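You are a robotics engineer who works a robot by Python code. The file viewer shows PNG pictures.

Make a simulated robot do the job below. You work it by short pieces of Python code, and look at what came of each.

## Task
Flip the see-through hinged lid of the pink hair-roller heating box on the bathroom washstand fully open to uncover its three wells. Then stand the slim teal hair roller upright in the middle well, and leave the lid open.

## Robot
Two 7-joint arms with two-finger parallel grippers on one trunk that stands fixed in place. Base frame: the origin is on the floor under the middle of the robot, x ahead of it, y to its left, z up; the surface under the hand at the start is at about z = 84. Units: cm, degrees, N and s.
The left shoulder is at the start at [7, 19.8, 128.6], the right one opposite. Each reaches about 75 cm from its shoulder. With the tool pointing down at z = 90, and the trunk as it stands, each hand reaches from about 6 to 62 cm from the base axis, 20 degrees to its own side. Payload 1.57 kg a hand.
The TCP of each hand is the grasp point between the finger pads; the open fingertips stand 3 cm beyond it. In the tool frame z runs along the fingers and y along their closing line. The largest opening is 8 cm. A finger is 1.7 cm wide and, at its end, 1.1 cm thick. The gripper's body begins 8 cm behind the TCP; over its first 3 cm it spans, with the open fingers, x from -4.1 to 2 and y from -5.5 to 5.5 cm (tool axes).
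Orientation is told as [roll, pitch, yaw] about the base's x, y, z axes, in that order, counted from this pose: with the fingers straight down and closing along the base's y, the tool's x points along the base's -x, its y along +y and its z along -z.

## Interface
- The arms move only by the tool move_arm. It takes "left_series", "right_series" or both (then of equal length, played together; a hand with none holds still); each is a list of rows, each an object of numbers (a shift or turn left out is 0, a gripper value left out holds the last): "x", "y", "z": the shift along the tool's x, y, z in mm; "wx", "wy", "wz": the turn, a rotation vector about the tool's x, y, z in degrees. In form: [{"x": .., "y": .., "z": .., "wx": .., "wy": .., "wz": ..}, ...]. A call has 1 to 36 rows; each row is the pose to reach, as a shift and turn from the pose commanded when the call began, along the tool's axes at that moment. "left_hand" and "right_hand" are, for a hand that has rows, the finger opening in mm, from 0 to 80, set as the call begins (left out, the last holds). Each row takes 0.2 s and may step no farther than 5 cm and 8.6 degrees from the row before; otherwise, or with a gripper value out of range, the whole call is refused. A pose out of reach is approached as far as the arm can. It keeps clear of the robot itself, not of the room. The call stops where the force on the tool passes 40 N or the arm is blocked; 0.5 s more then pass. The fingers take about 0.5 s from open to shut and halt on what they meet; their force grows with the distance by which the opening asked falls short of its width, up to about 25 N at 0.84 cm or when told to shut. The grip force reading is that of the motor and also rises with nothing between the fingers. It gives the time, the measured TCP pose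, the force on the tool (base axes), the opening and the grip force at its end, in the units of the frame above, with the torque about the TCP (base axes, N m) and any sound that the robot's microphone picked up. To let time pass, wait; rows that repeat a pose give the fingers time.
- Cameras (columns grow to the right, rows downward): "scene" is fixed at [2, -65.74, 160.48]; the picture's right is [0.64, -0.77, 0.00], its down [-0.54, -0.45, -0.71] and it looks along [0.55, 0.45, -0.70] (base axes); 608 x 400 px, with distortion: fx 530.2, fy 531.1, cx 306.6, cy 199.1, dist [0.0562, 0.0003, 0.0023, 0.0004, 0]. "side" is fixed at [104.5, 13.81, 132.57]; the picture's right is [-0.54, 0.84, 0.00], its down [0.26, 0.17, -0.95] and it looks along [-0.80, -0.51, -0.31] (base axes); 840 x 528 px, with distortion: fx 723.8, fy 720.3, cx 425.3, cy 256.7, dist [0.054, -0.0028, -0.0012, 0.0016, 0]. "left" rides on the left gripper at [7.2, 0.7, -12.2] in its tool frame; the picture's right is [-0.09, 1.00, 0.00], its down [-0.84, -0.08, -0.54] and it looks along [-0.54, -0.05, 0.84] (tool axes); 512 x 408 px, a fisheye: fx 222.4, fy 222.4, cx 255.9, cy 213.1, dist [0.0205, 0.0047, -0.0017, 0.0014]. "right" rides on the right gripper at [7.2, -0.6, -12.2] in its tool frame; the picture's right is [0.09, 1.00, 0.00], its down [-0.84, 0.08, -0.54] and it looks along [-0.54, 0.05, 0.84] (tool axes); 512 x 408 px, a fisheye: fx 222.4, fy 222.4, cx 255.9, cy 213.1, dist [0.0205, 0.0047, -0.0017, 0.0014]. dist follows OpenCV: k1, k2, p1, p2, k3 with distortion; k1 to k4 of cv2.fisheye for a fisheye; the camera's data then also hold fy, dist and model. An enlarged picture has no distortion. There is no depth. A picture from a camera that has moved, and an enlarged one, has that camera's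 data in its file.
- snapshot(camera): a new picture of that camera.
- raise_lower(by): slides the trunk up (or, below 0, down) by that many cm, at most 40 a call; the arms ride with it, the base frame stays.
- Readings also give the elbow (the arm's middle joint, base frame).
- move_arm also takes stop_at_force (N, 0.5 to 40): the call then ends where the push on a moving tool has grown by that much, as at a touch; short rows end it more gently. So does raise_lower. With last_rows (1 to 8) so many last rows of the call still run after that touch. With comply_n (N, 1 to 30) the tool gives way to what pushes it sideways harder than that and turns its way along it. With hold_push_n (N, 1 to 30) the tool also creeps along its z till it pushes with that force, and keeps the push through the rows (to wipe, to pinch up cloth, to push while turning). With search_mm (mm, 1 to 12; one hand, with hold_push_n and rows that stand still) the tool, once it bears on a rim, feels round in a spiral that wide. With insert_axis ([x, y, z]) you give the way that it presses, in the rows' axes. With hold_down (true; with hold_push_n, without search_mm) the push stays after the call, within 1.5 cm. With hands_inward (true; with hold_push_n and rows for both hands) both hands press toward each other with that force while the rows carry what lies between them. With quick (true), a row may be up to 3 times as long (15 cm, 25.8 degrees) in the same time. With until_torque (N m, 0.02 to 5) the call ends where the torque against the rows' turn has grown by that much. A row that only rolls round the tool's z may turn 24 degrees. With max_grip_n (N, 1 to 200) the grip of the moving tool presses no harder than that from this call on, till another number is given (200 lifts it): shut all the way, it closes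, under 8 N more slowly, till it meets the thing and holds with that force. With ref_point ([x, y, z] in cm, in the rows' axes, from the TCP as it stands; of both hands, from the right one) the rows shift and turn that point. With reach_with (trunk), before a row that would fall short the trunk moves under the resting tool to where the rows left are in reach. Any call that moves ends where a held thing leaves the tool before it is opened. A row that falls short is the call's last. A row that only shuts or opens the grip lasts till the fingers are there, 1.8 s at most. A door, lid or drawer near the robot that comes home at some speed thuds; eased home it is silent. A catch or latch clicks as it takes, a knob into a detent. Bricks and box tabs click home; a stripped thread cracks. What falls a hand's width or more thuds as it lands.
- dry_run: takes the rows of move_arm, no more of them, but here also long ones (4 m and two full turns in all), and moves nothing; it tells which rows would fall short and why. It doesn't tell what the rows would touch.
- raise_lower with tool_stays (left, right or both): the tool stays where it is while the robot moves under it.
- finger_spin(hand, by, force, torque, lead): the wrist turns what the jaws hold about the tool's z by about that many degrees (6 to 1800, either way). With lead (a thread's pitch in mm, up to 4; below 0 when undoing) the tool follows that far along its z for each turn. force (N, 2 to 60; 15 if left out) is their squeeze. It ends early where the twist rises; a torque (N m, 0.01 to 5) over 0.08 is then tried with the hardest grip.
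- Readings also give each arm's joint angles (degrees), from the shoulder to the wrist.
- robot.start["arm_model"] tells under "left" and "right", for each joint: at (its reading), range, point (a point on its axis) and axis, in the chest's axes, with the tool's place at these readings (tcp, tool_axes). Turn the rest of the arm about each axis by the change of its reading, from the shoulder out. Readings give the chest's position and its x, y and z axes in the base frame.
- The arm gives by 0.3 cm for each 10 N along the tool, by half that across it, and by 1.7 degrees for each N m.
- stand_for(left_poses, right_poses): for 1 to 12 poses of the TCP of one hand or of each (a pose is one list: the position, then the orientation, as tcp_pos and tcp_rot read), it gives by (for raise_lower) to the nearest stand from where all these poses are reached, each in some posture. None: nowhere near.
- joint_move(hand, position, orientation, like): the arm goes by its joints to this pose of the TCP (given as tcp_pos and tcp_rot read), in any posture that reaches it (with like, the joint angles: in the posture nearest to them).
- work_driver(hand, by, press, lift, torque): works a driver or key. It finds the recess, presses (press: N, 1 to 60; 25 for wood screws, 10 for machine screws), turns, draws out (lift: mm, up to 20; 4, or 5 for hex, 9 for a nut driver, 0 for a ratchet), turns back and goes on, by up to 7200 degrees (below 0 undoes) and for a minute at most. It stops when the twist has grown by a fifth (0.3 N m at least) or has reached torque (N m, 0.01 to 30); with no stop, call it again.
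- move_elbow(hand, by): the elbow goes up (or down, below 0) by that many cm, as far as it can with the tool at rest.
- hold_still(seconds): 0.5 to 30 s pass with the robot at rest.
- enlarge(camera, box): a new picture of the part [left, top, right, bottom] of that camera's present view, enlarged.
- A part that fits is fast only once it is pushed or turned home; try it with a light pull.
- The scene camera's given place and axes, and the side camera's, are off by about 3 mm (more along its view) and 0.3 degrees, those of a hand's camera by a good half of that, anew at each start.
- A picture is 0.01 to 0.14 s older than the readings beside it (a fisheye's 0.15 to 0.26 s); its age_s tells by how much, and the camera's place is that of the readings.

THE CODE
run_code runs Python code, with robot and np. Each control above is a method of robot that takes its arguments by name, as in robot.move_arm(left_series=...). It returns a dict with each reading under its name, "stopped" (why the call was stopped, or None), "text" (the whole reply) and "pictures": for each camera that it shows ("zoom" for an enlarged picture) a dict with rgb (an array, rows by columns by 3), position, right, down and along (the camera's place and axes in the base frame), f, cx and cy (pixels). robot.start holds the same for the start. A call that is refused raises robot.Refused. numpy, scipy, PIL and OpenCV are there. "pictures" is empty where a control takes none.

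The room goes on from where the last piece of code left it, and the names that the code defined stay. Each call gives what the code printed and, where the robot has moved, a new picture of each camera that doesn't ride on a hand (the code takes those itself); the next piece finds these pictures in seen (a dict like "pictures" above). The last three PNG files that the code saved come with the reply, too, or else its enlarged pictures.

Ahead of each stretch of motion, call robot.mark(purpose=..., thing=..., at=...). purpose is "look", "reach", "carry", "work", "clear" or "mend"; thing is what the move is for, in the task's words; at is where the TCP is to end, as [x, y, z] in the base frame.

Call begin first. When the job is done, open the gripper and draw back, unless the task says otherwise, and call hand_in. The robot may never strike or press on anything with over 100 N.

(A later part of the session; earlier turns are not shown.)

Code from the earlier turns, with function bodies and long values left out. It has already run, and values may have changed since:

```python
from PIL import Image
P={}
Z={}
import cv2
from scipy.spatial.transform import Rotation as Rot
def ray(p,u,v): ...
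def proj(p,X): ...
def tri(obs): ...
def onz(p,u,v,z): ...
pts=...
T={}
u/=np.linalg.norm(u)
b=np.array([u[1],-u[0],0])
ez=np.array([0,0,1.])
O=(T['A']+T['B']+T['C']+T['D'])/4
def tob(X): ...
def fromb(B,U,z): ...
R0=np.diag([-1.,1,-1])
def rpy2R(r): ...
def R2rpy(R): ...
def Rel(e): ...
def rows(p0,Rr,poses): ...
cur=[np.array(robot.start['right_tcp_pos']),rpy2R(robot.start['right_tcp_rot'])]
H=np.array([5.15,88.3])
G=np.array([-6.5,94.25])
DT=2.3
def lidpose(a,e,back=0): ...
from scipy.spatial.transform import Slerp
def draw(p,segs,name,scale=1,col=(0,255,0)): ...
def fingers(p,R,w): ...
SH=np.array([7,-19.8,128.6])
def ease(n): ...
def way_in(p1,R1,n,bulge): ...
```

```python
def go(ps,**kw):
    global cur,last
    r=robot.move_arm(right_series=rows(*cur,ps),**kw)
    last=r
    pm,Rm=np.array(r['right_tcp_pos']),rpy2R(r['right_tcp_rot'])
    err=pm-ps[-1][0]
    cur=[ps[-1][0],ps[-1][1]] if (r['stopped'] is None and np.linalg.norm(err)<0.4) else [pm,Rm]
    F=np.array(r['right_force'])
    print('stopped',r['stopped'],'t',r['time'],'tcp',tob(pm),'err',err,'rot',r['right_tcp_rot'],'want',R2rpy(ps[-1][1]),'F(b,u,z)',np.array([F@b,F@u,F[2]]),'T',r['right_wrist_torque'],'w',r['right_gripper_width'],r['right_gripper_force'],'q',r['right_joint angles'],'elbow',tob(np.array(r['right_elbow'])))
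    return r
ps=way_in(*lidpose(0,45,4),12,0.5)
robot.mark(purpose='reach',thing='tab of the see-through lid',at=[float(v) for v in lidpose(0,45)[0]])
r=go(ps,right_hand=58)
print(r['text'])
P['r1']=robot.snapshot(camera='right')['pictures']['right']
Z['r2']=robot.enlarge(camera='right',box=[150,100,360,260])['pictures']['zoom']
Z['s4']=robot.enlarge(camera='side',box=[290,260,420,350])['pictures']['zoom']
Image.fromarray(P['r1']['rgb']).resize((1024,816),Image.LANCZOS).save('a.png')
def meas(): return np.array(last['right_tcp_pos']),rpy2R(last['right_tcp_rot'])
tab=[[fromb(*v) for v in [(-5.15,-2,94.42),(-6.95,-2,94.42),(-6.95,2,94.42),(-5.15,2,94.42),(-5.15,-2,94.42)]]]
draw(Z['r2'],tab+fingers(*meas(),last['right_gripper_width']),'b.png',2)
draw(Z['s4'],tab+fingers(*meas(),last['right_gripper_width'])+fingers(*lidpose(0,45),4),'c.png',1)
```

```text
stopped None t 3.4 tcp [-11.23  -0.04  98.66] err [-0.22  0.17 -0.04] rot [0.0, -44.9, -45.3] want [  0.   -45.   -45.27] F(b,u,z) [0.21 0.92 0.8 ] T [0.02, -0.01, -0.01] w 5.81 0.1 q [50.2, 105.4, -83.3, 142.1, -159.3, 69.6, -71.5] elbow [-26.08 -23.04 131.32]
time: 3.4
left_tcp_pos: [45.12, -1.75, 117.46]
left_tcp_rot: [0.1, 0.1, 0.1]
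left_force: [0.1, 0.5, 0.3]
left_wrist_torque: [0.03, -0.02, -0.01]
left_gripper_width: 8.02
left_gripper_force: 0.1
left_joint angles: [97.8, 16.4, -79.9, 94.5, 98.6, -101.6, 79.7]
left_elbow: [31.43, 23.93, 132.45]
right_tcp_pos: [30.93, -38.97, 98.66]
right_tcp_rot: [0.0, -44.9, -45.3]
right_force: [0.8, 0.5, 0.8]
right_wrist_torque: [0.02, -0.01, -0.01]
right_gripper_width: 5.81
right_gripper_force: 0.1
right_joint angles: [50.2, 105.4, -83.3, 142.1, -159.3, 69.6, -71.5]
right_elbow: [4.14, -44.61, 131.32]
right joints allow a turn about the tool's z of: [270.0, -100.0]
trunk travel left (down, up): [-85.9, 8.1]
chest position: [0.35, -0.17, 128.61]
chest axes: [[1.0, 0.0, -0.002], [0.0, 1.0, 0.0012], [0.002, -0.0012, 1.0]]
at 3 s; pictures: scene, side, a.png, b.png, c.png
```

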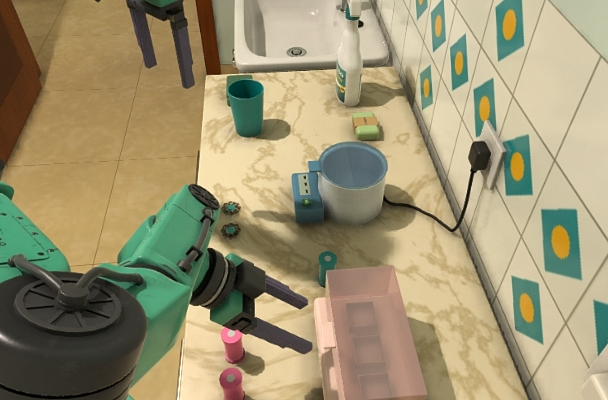

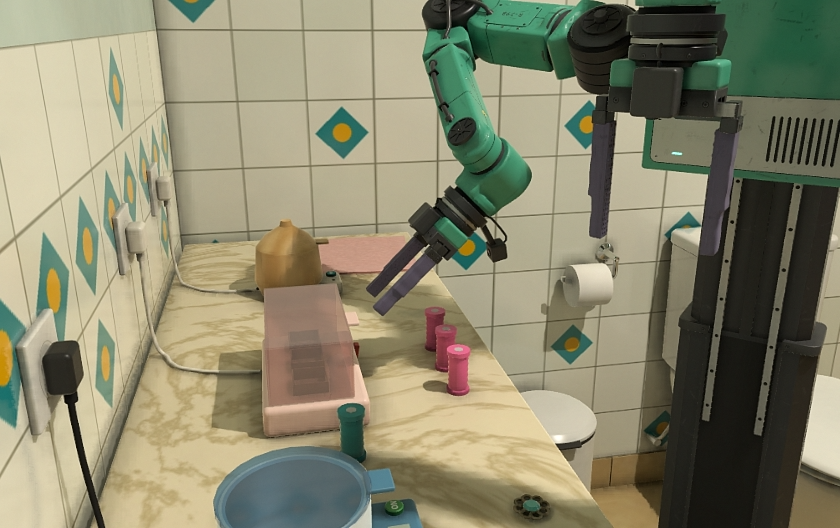

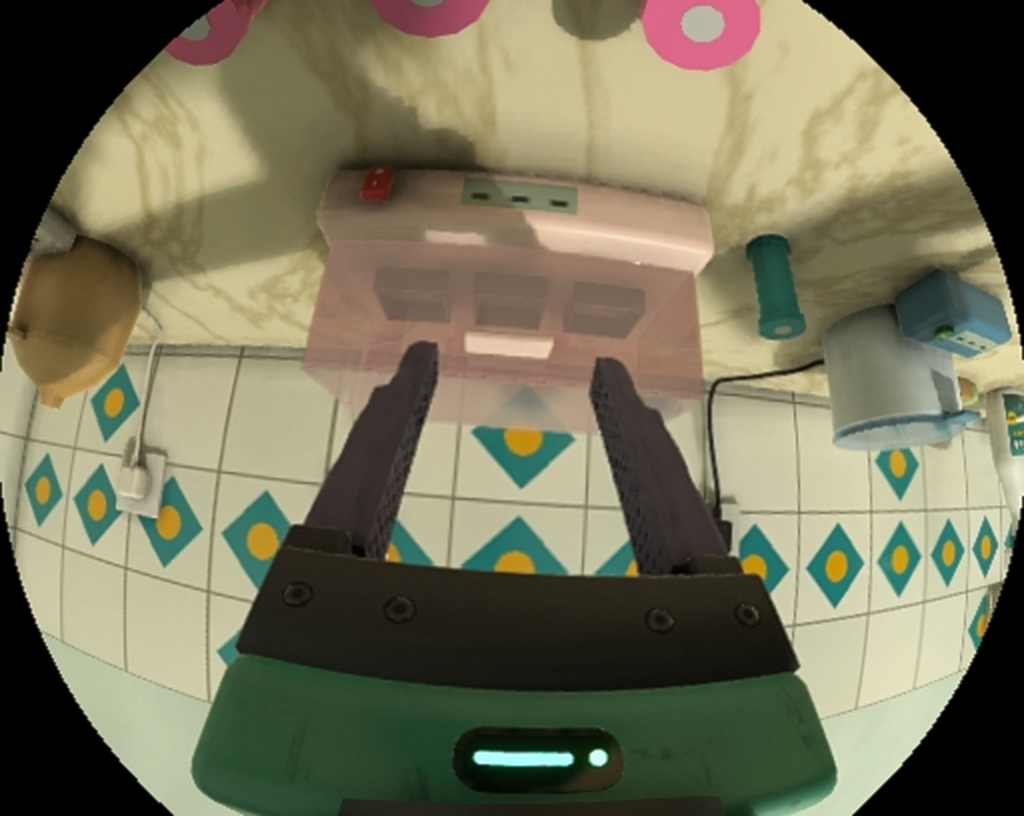

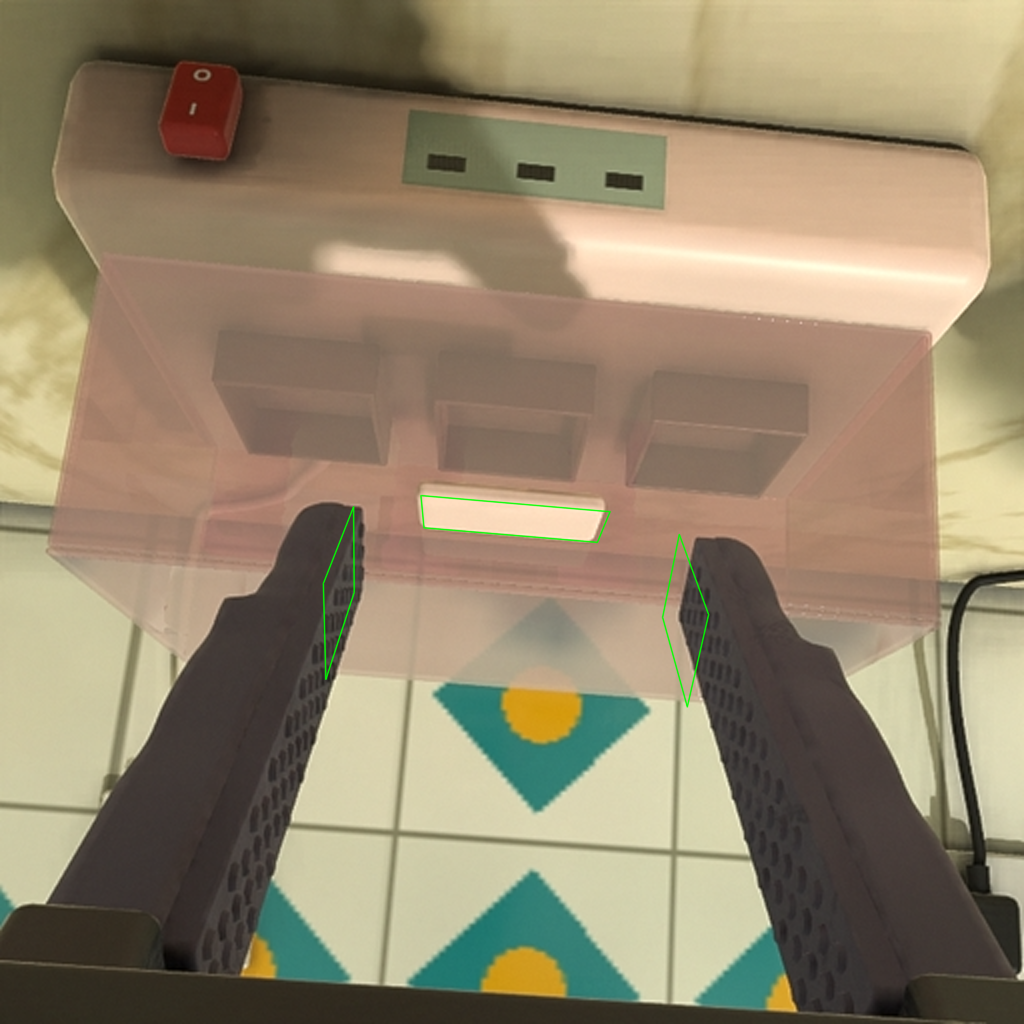

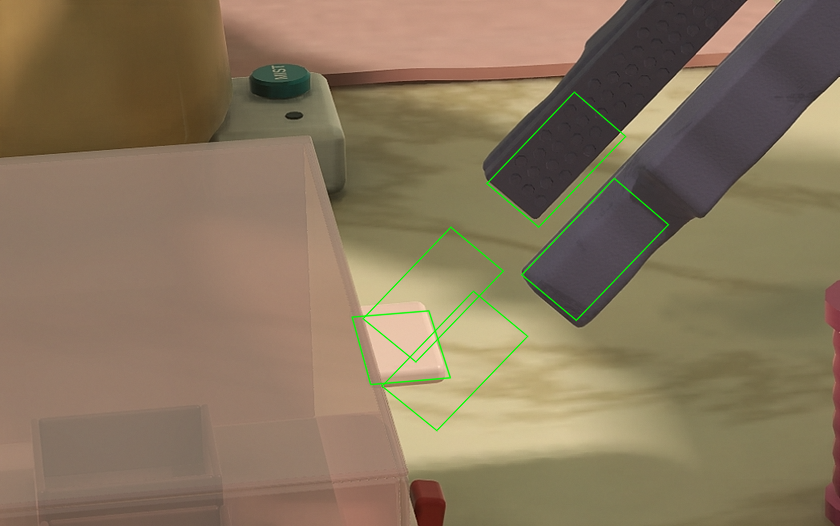

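```python
Z['c3']=robot.enlarge(camera='scene',box=[265,285,365,365])['pictures']['zoom']
lidw=[[fromb(*v) for v in [(-5.15,-10.15,95.8),(-5.15,10.15,95.8),(5.15,10.15,95.8),(5.15,-10.15,95.8),(-5.15,-10.15,95.8),(-5.15,-10.15,88.3),(-5.15,10.15,88.3),(-5.15,10.15,95.8)]]]
draw(Z['c3'],lidw+tab+fingers(*meas(),last['right_gripper_width']),'a.png',2)
draw(Z['r2'],lidw+tab,'b.png',2)
draw(Z['s4'],lidw+tab,'c.png',1)
```

```text
at 3 s; pictures: a.png, b.png, c.png
```

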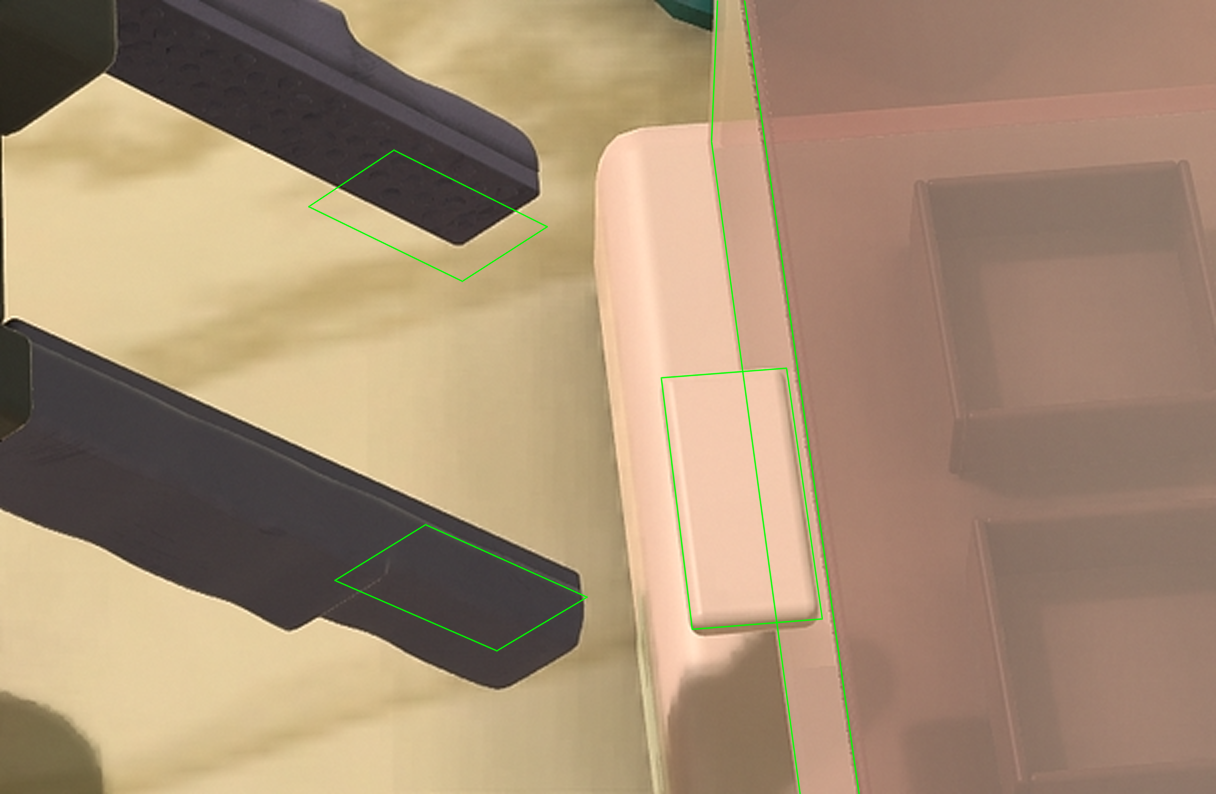

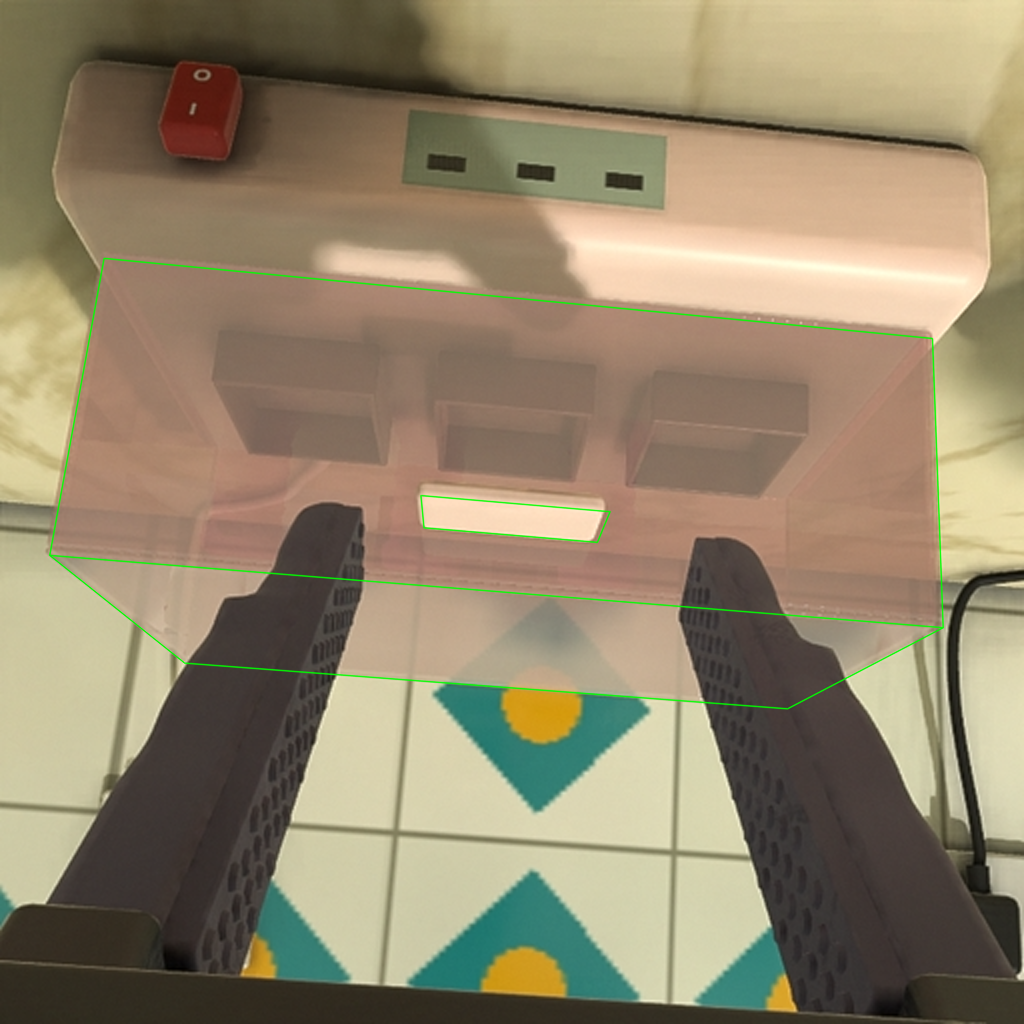

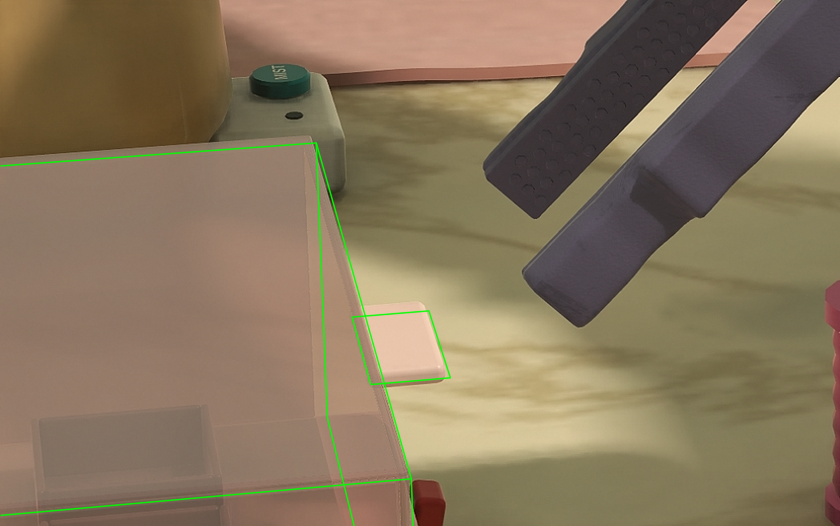

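```python
G=np.array([-6.43,94.2]);UO=-0.28
def lidpose(a,e,back=0):
    r=G-H;a=np.radians(a)
    g=H+np.array([np.cos(a)*r[0]+np.sin(a)*r[1],-np.sin(a)*r[0]+np.cos(a)*r[1]])
    R=Rel(e);return fromb(g[0],UO,g[1])-(DT+back)*R[:,2],R
def line(p1,R1,n,start=None):
    p0,Ra=start or cur
    sl=Slerp([0,1],Rot.from_matrix([Ra,R1]))
    return [(p0+(p1-p0)*s,sl(min(s,1)).as_matrix()) for s in ease(n)]
robot.mark(purpose='reach',thing='tab of the see-through lid',at=[float(v) for v in lidpose(0,45)[0]])
r=go(line(*lidpose(0,45),5),stop_at_force=5)
Z['r3']=robot.enlarge(camera='right',box=[190,130,320,230])['pictures']['zoom']
Z['s5']=robot.enlarge(camera='side',box=[290,260,420,350])['pictures']['zoom']
Z['c4']=robot.enlarge(camera='scene',box=[275,295,375,375])['pictures']['zoom']
```

```text
stopped None t 5.5 tcp [-8.33 -0.28 95.65] err [-0.2   0.2  -0.18] rot [-0.1, -45.0, -45.3] want [  0.   -45.   -45.27] F(b,u,z) [ 0.29 -0.99 -0.6 ] T [0.04, 0.0, 0.04] w 5.81 0.0 q [48.1, 100.5, -84.8, 132.9, -162.2, 64.7, -70.7] elbow [-24.58 -22.09 129.8 ]
at 5 s; pictures: scene, side, 033_zoom.png, 034_zoom.png, 035_zoom.png
```

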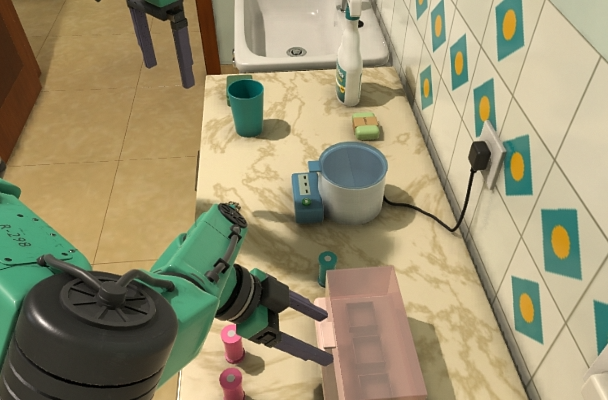

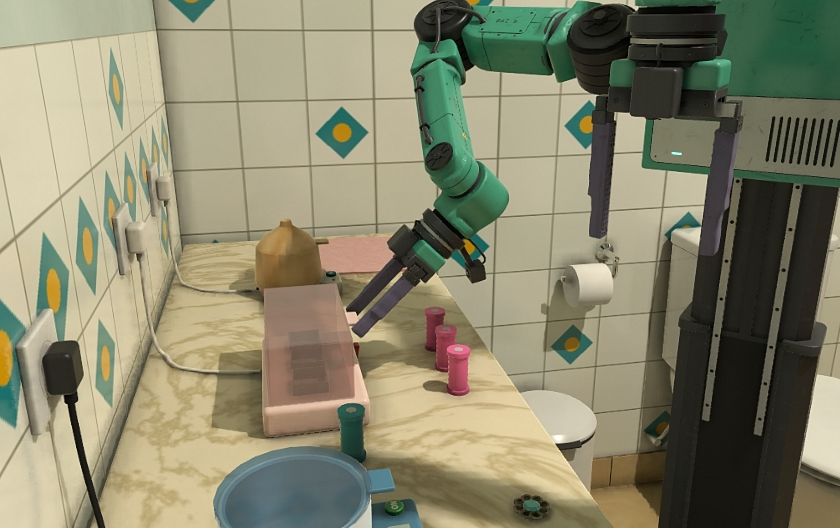

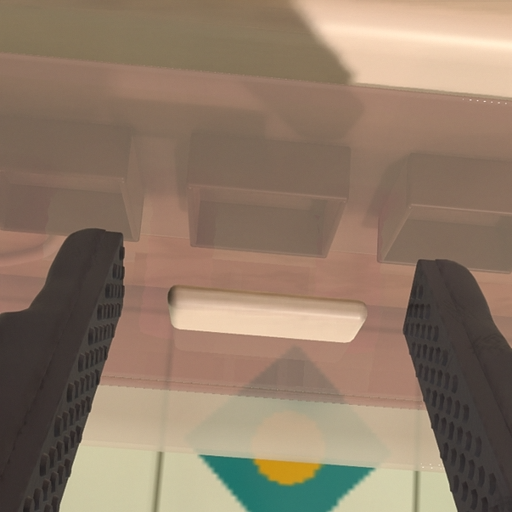

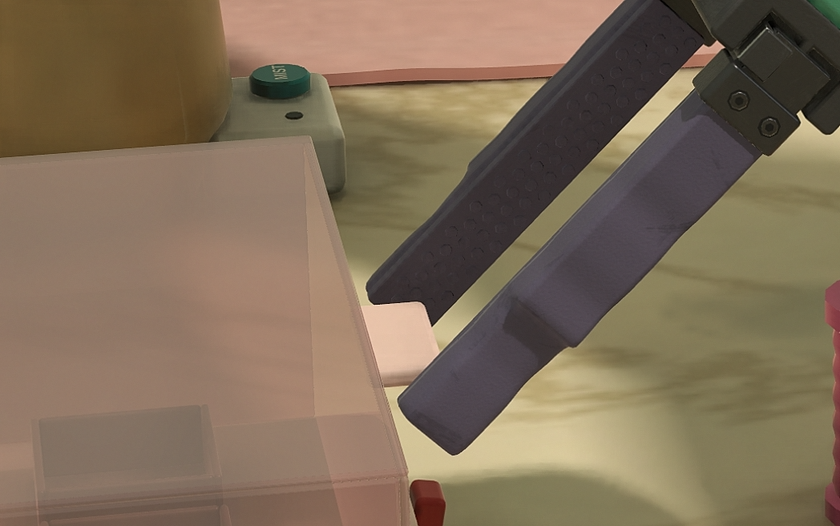

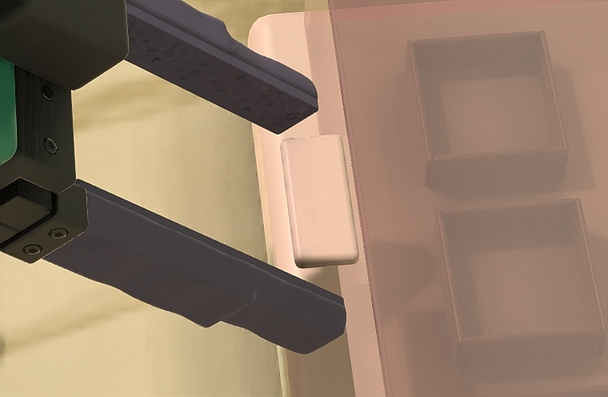

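```python
cur=list(meas())
robot.mark(purpose='reach',thing='tab of the see-through lid',at=[float(v) for v in lidpose(0,45)[0]])
r=go(line(*lidpose(0,45),1),right_hand=0,max_grip_n=7)
print(r['text'])
Z['r4']=robot.enlarge(camera='right',box=[190,130,320,230])['pictures']['zoom']
Z['s6']=robot.enlarge(camera='side',box=[290,260,420,350])['pictures']['zoom']
Z['c5']=robot.enlarge(camera='scene',box=[275,295,375,375])['pictures']['zoom']
```

```text
stopped None t 6.6 tcp [-7.8  -0.33 95.99] err [ 0.14 -0.22  0.16] rot [0.1, -45.0, -45.3] want [  0.   -45.   -45.27] F(b,u,z) [-0.64  0.35  0.1 ] T [0.0, -0.01, 0.02] w 4.29 0.1 q [48.4, 100.6, -84.2, 132.2, -161.1, 64.2, -71.7] elbow [-24.47 -22.17 130.06]
time: 6.6
left_tcp_pos: [45.12, -1.74, 117.47]
left_tcp_rot: [0.1, 0.1, 0.1]
left_force: [-0.5, 0.3, -0.1]
left_wrist_torque: [-0.03, 0.03, -0.01]
left_gripper_width: 8.02
left_gripper_force: 0.2
left_joint angles: [97.8, 16.4, -79.9, 94.6, 98.6, -101.6, 79.8]
left_elbow: [31.43, 23.93, 132.45]
right_tcp_pos: [33.14, -41.62, 95.99]
right_tcp_rot: [0.1, -45.0, -45.3]
right_force: [-0.2, 0.7, 0.1]
right_wrist_torque: [0.0, -0.01, 0.02]
right_gripper_width: 4.29
right_gripper_force: 0.1
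right_joint angles: [48.4, 100.6, -84.2, 132.2, -161.1, 64.2, -71.7]
right_elbow: [5.89, -45.14, 130.06]
right joints allow a turn about the tool's z of: [250.0, -100.0]
trunk travel left (down, up): [-85.9, 8.1]
chest position: [0.19, -0.12, 128.57]
chest axes: [[1.0, 0.0, -0.0021], [0.0, 1.0, 0.0013], [0.0021, -0.0013, 1.0]]
at 7 s; pictures: scene, side, 038_zoom.png, 039_zoom.png, 040_zoom.png
```

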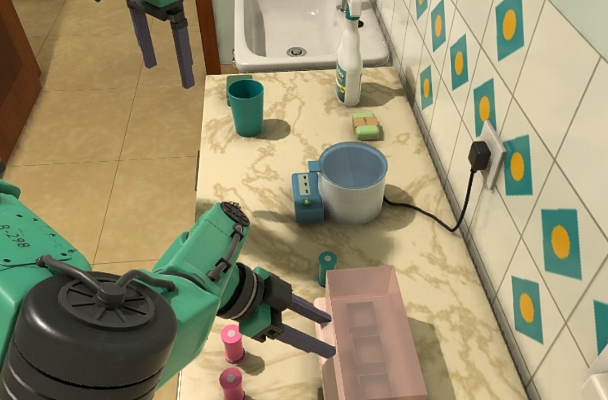

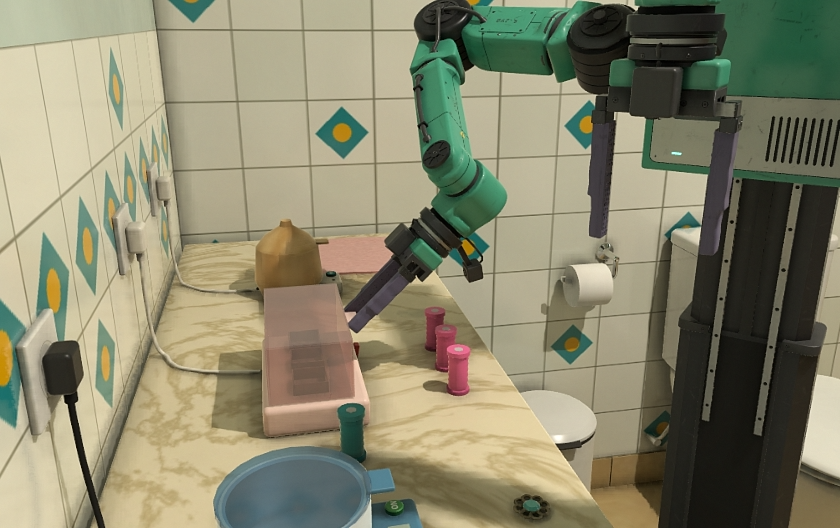

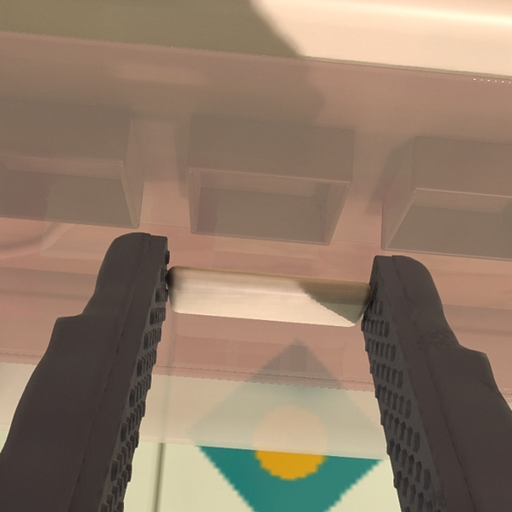

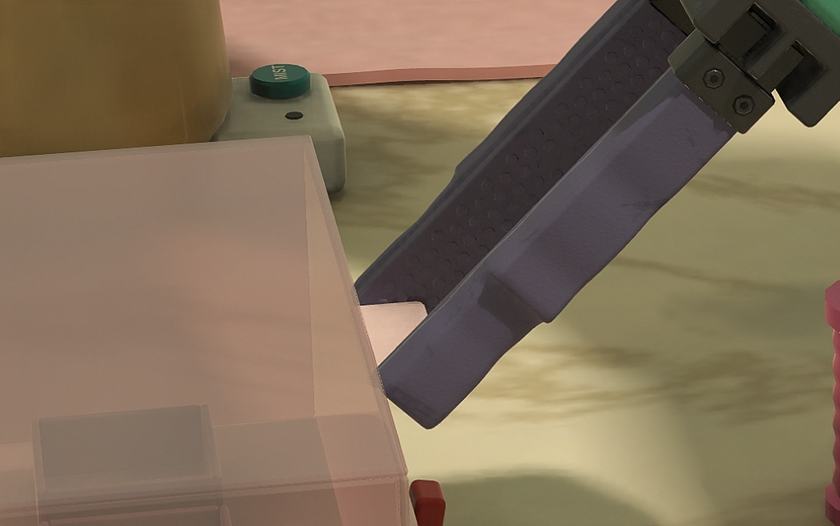

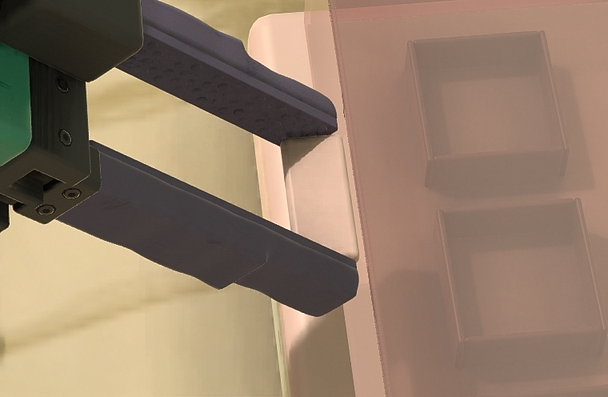

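```python
r=robot.snapshot(camera='right');print(r['text'],[k for k in r])
if 'right_gripper_force' not in r:
    r=robot.hold_still(seconds=0.5);print(r['text'])
last=r
print(tob(meas()[0]))
Z['r4']=robot.enlarge(camera='right',box=[190,130,320,230])['pictures']['zoom']
Z['c5']=robot.enlarge(camera='scene',box=[275,295,375,375])['pictures']['zoom']
```

```text
taken ['stopped', 'text', 'taken', 'pictures']
time: 7.5
left_tcp_pos: [45.11, -1.75, 117.47]
left_tcp_rot: [0.1, 0.1, 0.1]
left_force: [-0.6, 0.1, 0.2]
left_mean force: [0.18, -0.08, -0.1]
left_wrist_torque: [-0.02, -0.01, -0.01]
left_gripper_width: 8.02
left_gripper_force: 0.1
left_joint angles: [97.8, 16.5, -79.9, 94.6, 98.6, -101.6, 79.7]
left_elbow: [31.43, 23.93, 132.45]
right_tcp_pos: [33.16, -41.58, 96.06]
right_tcp_rot: [-0.1, -45.2, -45.3]
right_force: [-0.1, -1.7, 0.3]
right_mean force: [-0.49, -0.94, 0.58]
right_wrist_torque: [-0.03, -0.01, 0.09]
right_gripper_width: 4.0
right_gripper_force: 6.7
right_joint angles: [48.3, 100.7, -84.2, 132.4, -161.5, 64.5, -71.6]
right_elbow: [5.89, -45.14, 130.06]
trunk travel left (down, up): [-85.9, 8.1]
chest position: [0.17, -0.14, 128.57]
chest axes: [[1.0, 0.0, -0.0019], [0.0, 1.0, 0.0015], [0.0019, -0.0015, 1.0]]
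[-7.81 -0.29 96.06]
at 7 s; pictures: scene, side, 044_zoom.png, 045_zoom.png
```

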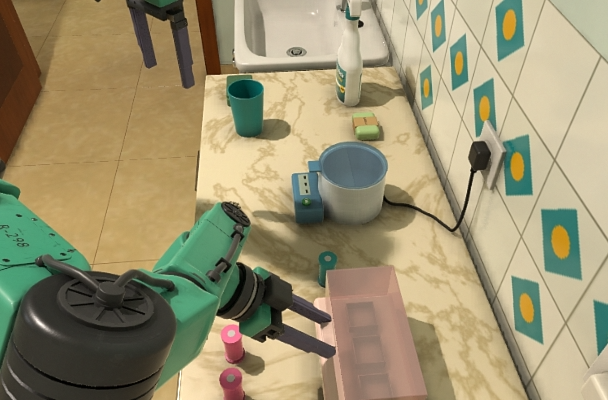

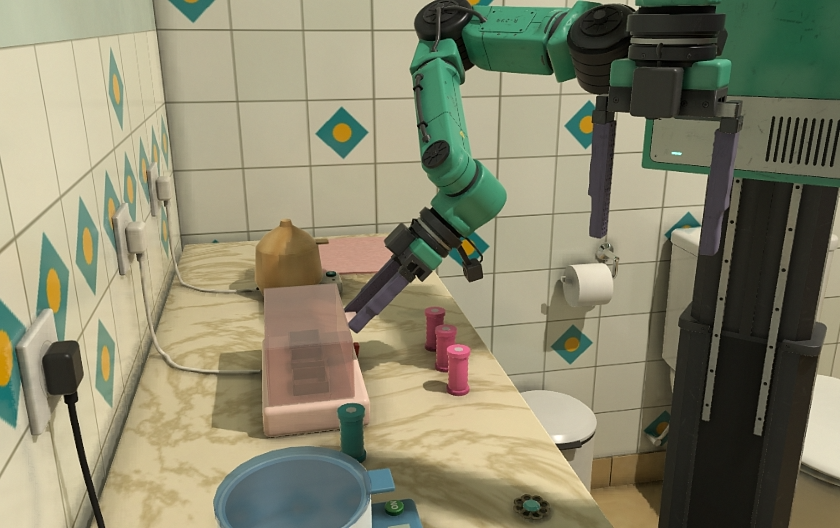

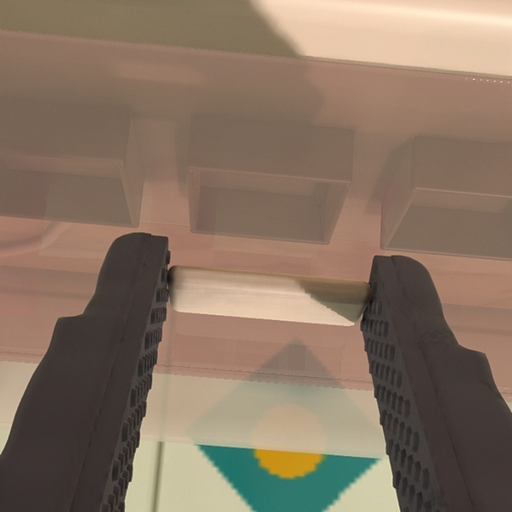

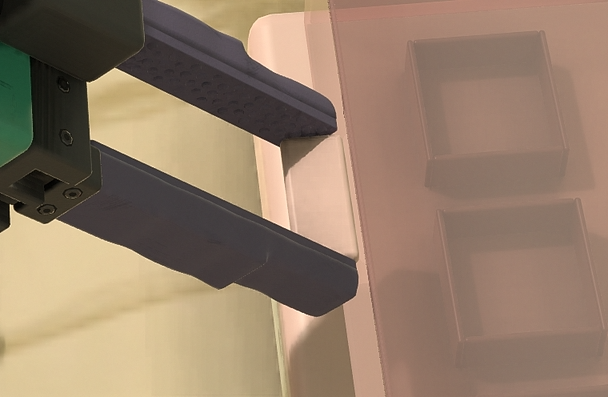

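```python
cur=list(meas())
G=np.array([-6.15,94.2]);UO=tob(cur[0])[1]
PIV=cur[1].T@(fromb(G[0],UO,G[1])-cur[0]);print(PIV)
def rot2(pt,a,Hh=None):
    Hh=H if Hh is None else Hh
    r=np.array(pt)-Hh;a=np.radians(a)
    return Hh+np.array([np.cos(a)*r[0]+np.sin(a)*r[1],-np.sin(a)*r[0]+np.cos(a)*r[1]])
def arc(a):
    g=rot2(G,a);R=Rel(44.8+27*a/110);return fromb(g[0],UO,g[1])-R@PIV,R
d=robot.dry_run(right_series=rows(*cur,[arc(a) for a in range(5,126,5)]))['text'];print(d)
def lidmodel(a):
    def f(B,U,z):
        g=rot2((B,z),a);return fromb(g[0],U,g[1])
    out=[[f(B,U,z) for B,z in [(-5.15,88.3),(-5.15,95.8),(5.15,95.8),(5.15,88.3),(-5.15,88.3)]] for U in (-10.15,10.15)]
    out+=[[f(B,-10.15,z),f(B,10.15,z)] for B,z in [(-5.15,88.3),(-5.15,95.8),(5.15,95.8)]]
    return out
if 'every row' in d:
    robot.mark(purpose='work',thing='see-through hinged lid',at=[float(v) for v in arc(25)[0]])
    r=go([arc(a) for a in np.linspace(0,25,11)[1:]],stop_at_force=8)
    Z['r5']=robot.enlarge(camera='right',box=[190,130,320,230])['pictures']['zoom']
    Z['s7']=robot.enlarge(camera='side',box=[190,230,420,450])['pictures']['zoom']
    Z['c6']=robot.enlarge(camera='scene',box=[290,230,480,400])['pictures']['zoom']
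    draw(Z['s7'],lidmodel(25),'a.png',1);draw(Z['c6'],lidmodel(25),'b.png',2);draw(Z['r5'],[],'c.png',1)
```

```text
[0.15 0.01 2.49]
right hand would fall short: row 25 (row 25: joint 7 at its end (1 is at the shoulder); short by 0.3 cm and 0.0 degrees; another posture of the arm reaches the last pose; with reach_with the robot looks for a place from which the rows are in reach)
at 7 s; pictures: scene, side
```

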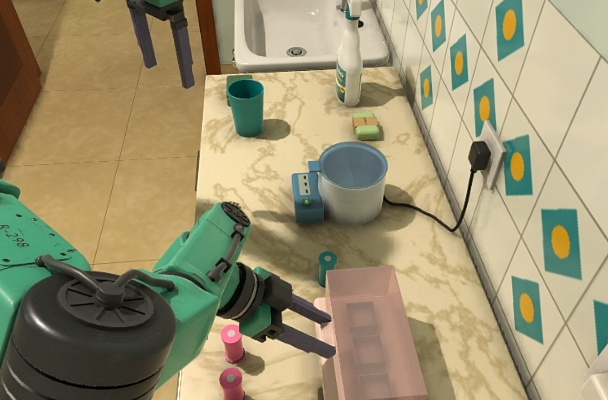

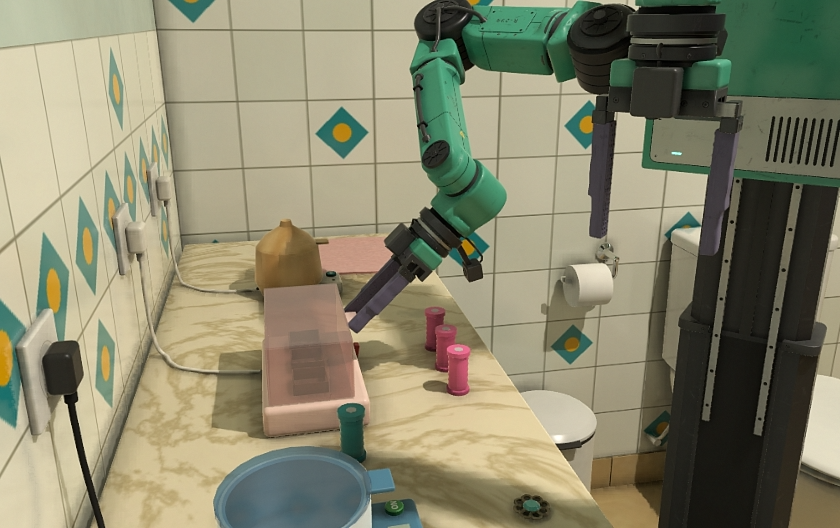

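```python
robot.mark(purpose='work',thing='see-through hinged lid',at=[float(v) for v in arc(25)[0]])
r=go([arc(a) for a in np.linspace(0,25,11)[1:]],stop_at_force=8)
print(r['text'])
Z['r5']=robot.enlarge(camera='right',box=[190,130,320,230])['pictures']['zoom']
Z['s7']=robot.enlarge(camera='side',box=[190,230,420,450])['pictures']['zoom']
Z['c6']=robot.enlarge(camera='scene',box=[290,230,480,400])['pictures']['zoom']
draw(Z['s7'],lidmodel(25),'a.png',2);draw(Z['c6'],lidmodel(25),'b.png',2);draw(Z['r5'],[],'c.png',1)
```

```text
stopped None t 10.3 tcp [ -4.13  -0.35 100.6 ] err [-0.09  0.02  0.15] rot [-0.2, -39.0, -45.0] want [  0.   -39.06 -45.27] F(b,u,z) [-2.17 -3.76  1.1 ] T [0.01, 0.11, -0.02] w 4.0 6.7 q [55.7, 106.7, -77.7, 124.8, -137.0, 57.3, -94.3] elbow [-26.69 -23.51 131.68]
time: 10.3
left_tcp_pos: [44.99, -1.71, 117.49]
left_tcp_rot: [0.0, 0.1, 0.1]
left_force: [-0.7, -0.2, 0.3]
left_wrist_torque: [0.04, 0.0, -0.01]
left_gripper_width: 8.02
left_gripper_force: 0.1
left_joint angles: [97.8, 16.4, -79.9, 94.4, 98.6, -101.6, 79.6]
left_elbow: [31.43, 23.93, 132.45]
right_tcp_pos: [35.71, -44.24, 100.6]
right_tcp_rot: [-0.2, -39.0, -45.0]
right_force: [-4.2, -1.1, 1.1]
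right_wrist_torque: [0.01, 0.11, -0.02]
right_gripper_width: 4.0
right_gripper_force: 6.7
right_joint angles: [55.7, 106.7, -77.7, 124.8, -137.0, 57.3, -94.3]
right_elbow: [3.38, -44.51, 131.68]
right joints allow a turn about the tool's z of: [310.0, -80.0]
trunk travel left (down, up): [-85.9, 8.1]
chest position: [0.02, -0.13, 128.69]
chest axes: [[1.0, -0.0001, -0.0007], [0.0001, 1.0, 0.0011], [0.0007, -0.0011, 1.0]]
at 10 s; pictures: scene, side, a.png, b.png, c.png
```

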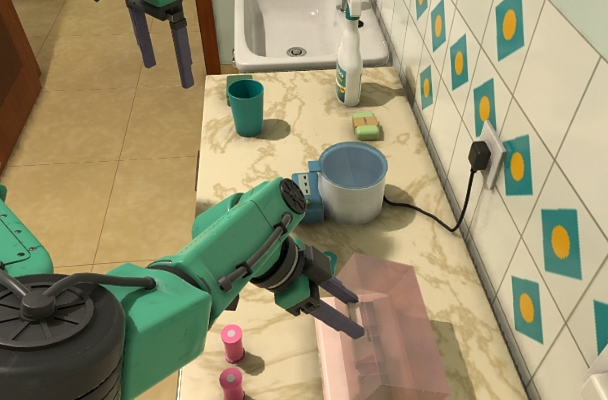

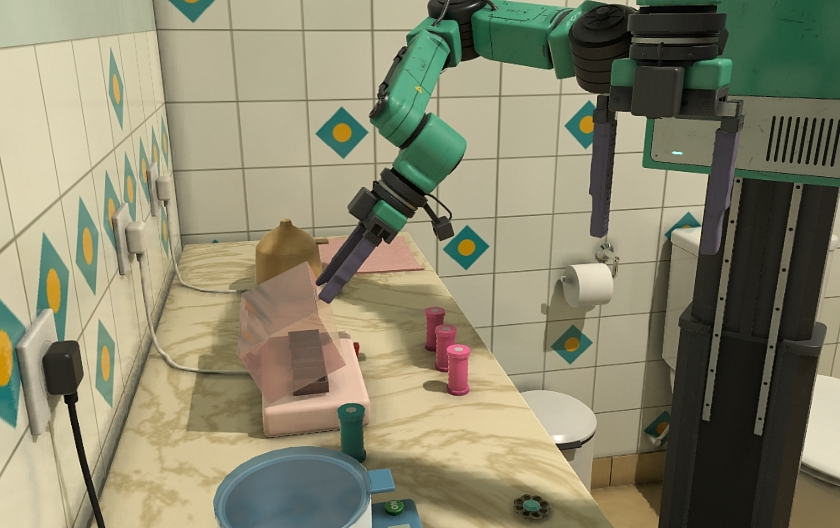

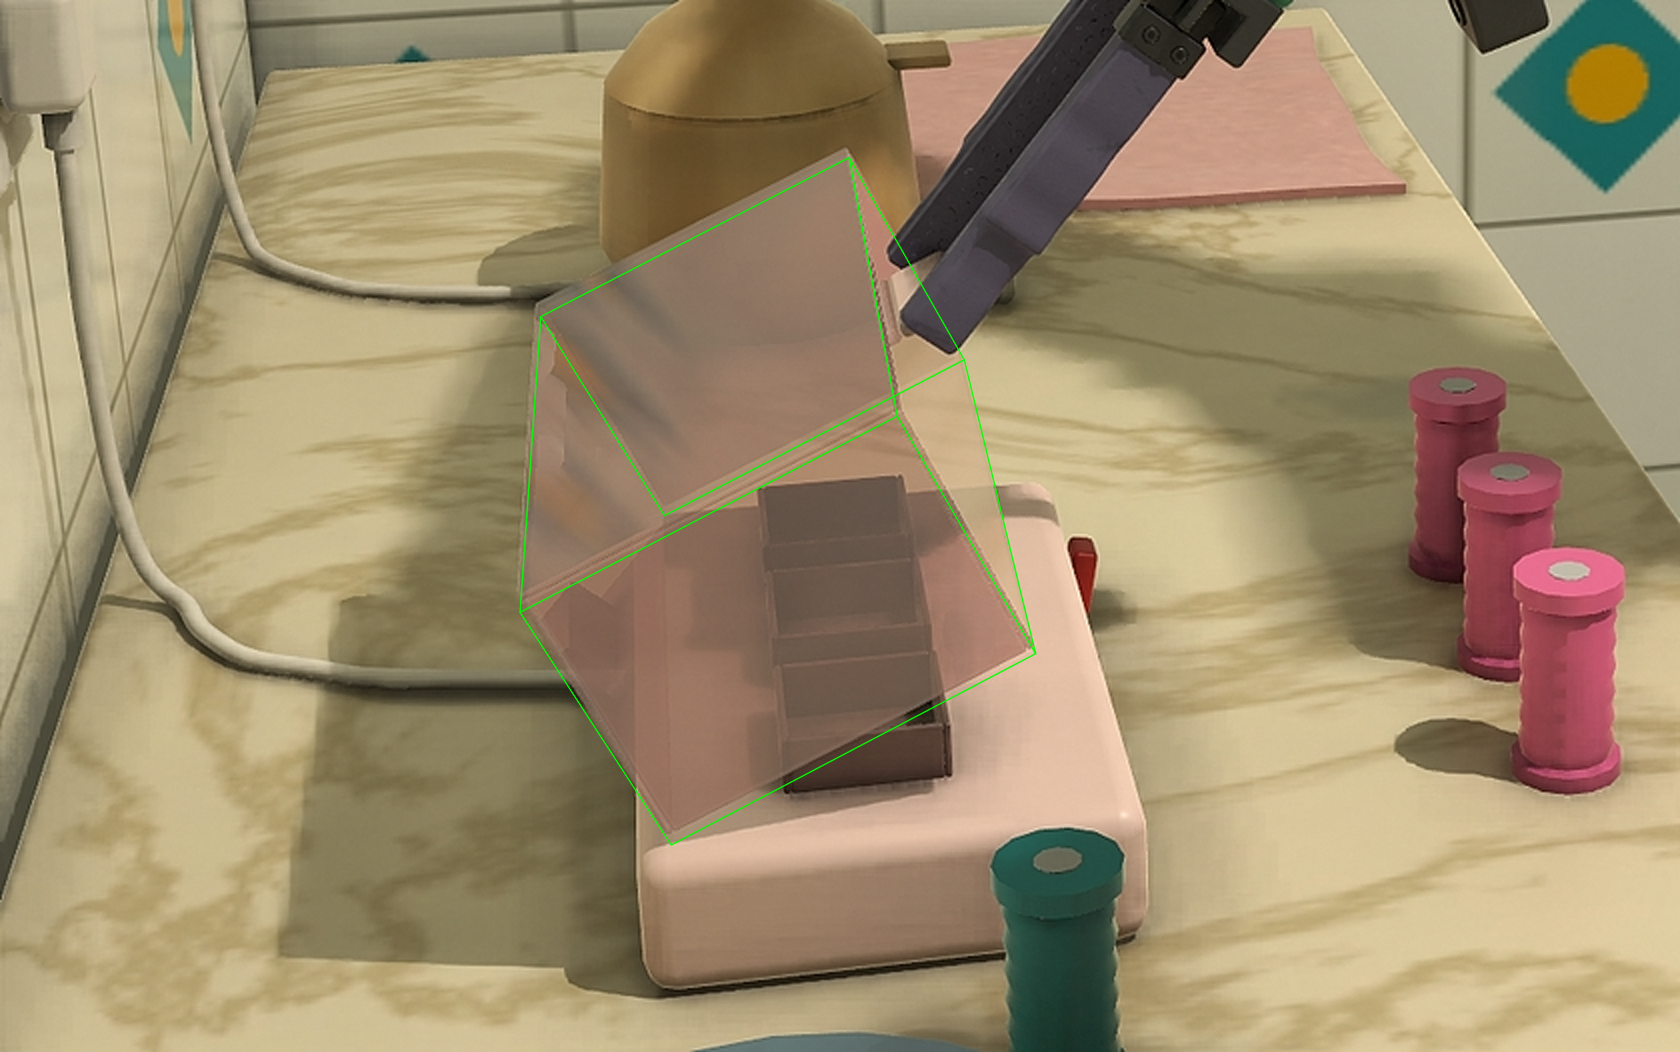

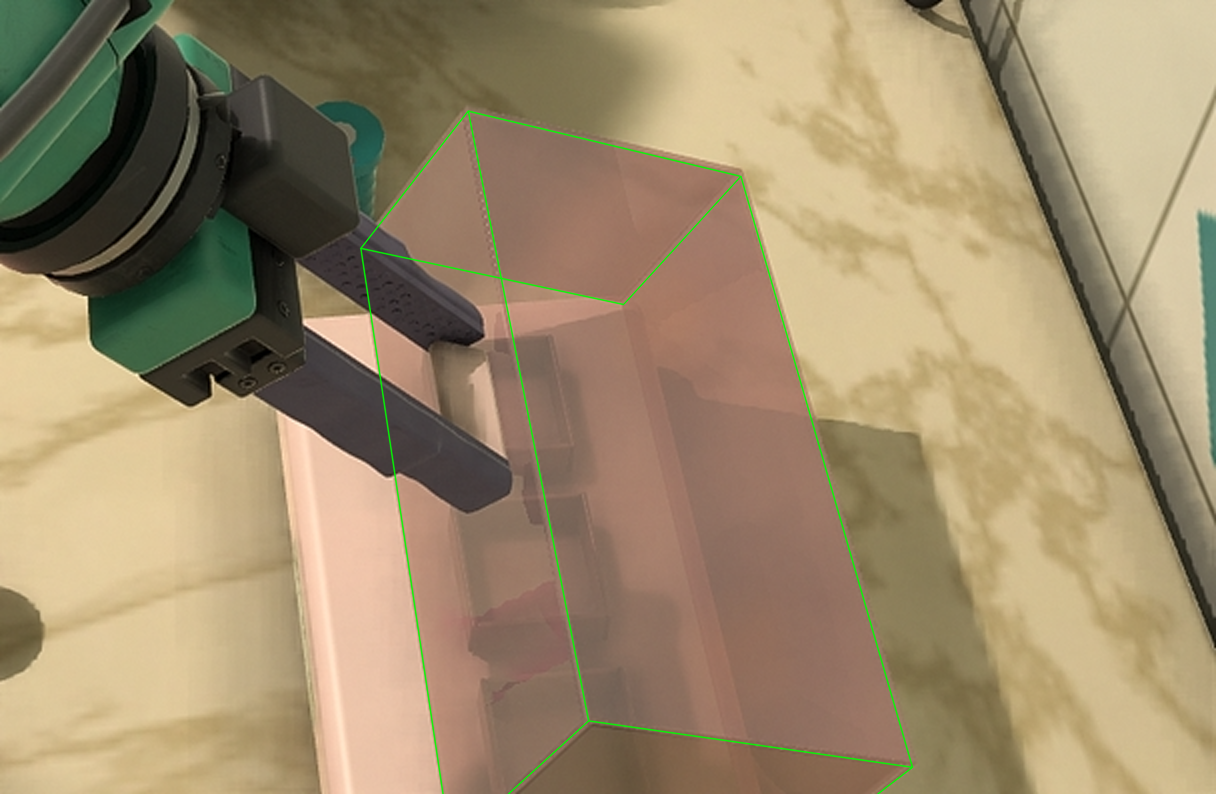

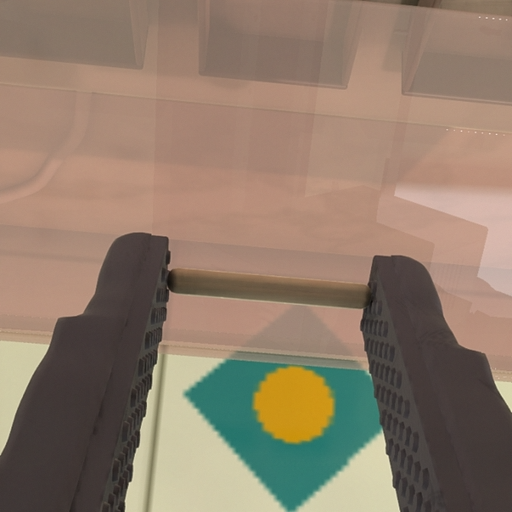

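```python
def tabmodel(a):
    def f(B,U,z):
        g=rot2((B,z),a);return fromb(g[0],U,g[1])
    return [[f(B,U,94.42) for B,U in [(-5.2,-2),(-6.85,-2),(-6.85,2),(-5.2,2),(-5.2,-2)]]]
Z['s8']=robot.enlarge(camera='side',box=[280,255,380,325])['pictures']['zoom']
Z['c7']=robot.enlarge(camera='scene',box=[305,285,405,350])['pictures']['zoom']
pm,Rm=meas()
draw(Z['s8'],tabmodel(25)+fingers(pm+0.3*u,Rm,4),'a.png',2);draw(Z['c7'],tabmodel(25)+fingers(pm+0.3*u,Rm,4),'b.png',2)
g=tob(pm+Rm@PIV)[[0,2]];print(np.linalg.norm(g-H),np.linalg.norm(G-H))
```

```text
12.913321380377608 12.747548783981966
at 10 s; pictures: a.png, b.png
```

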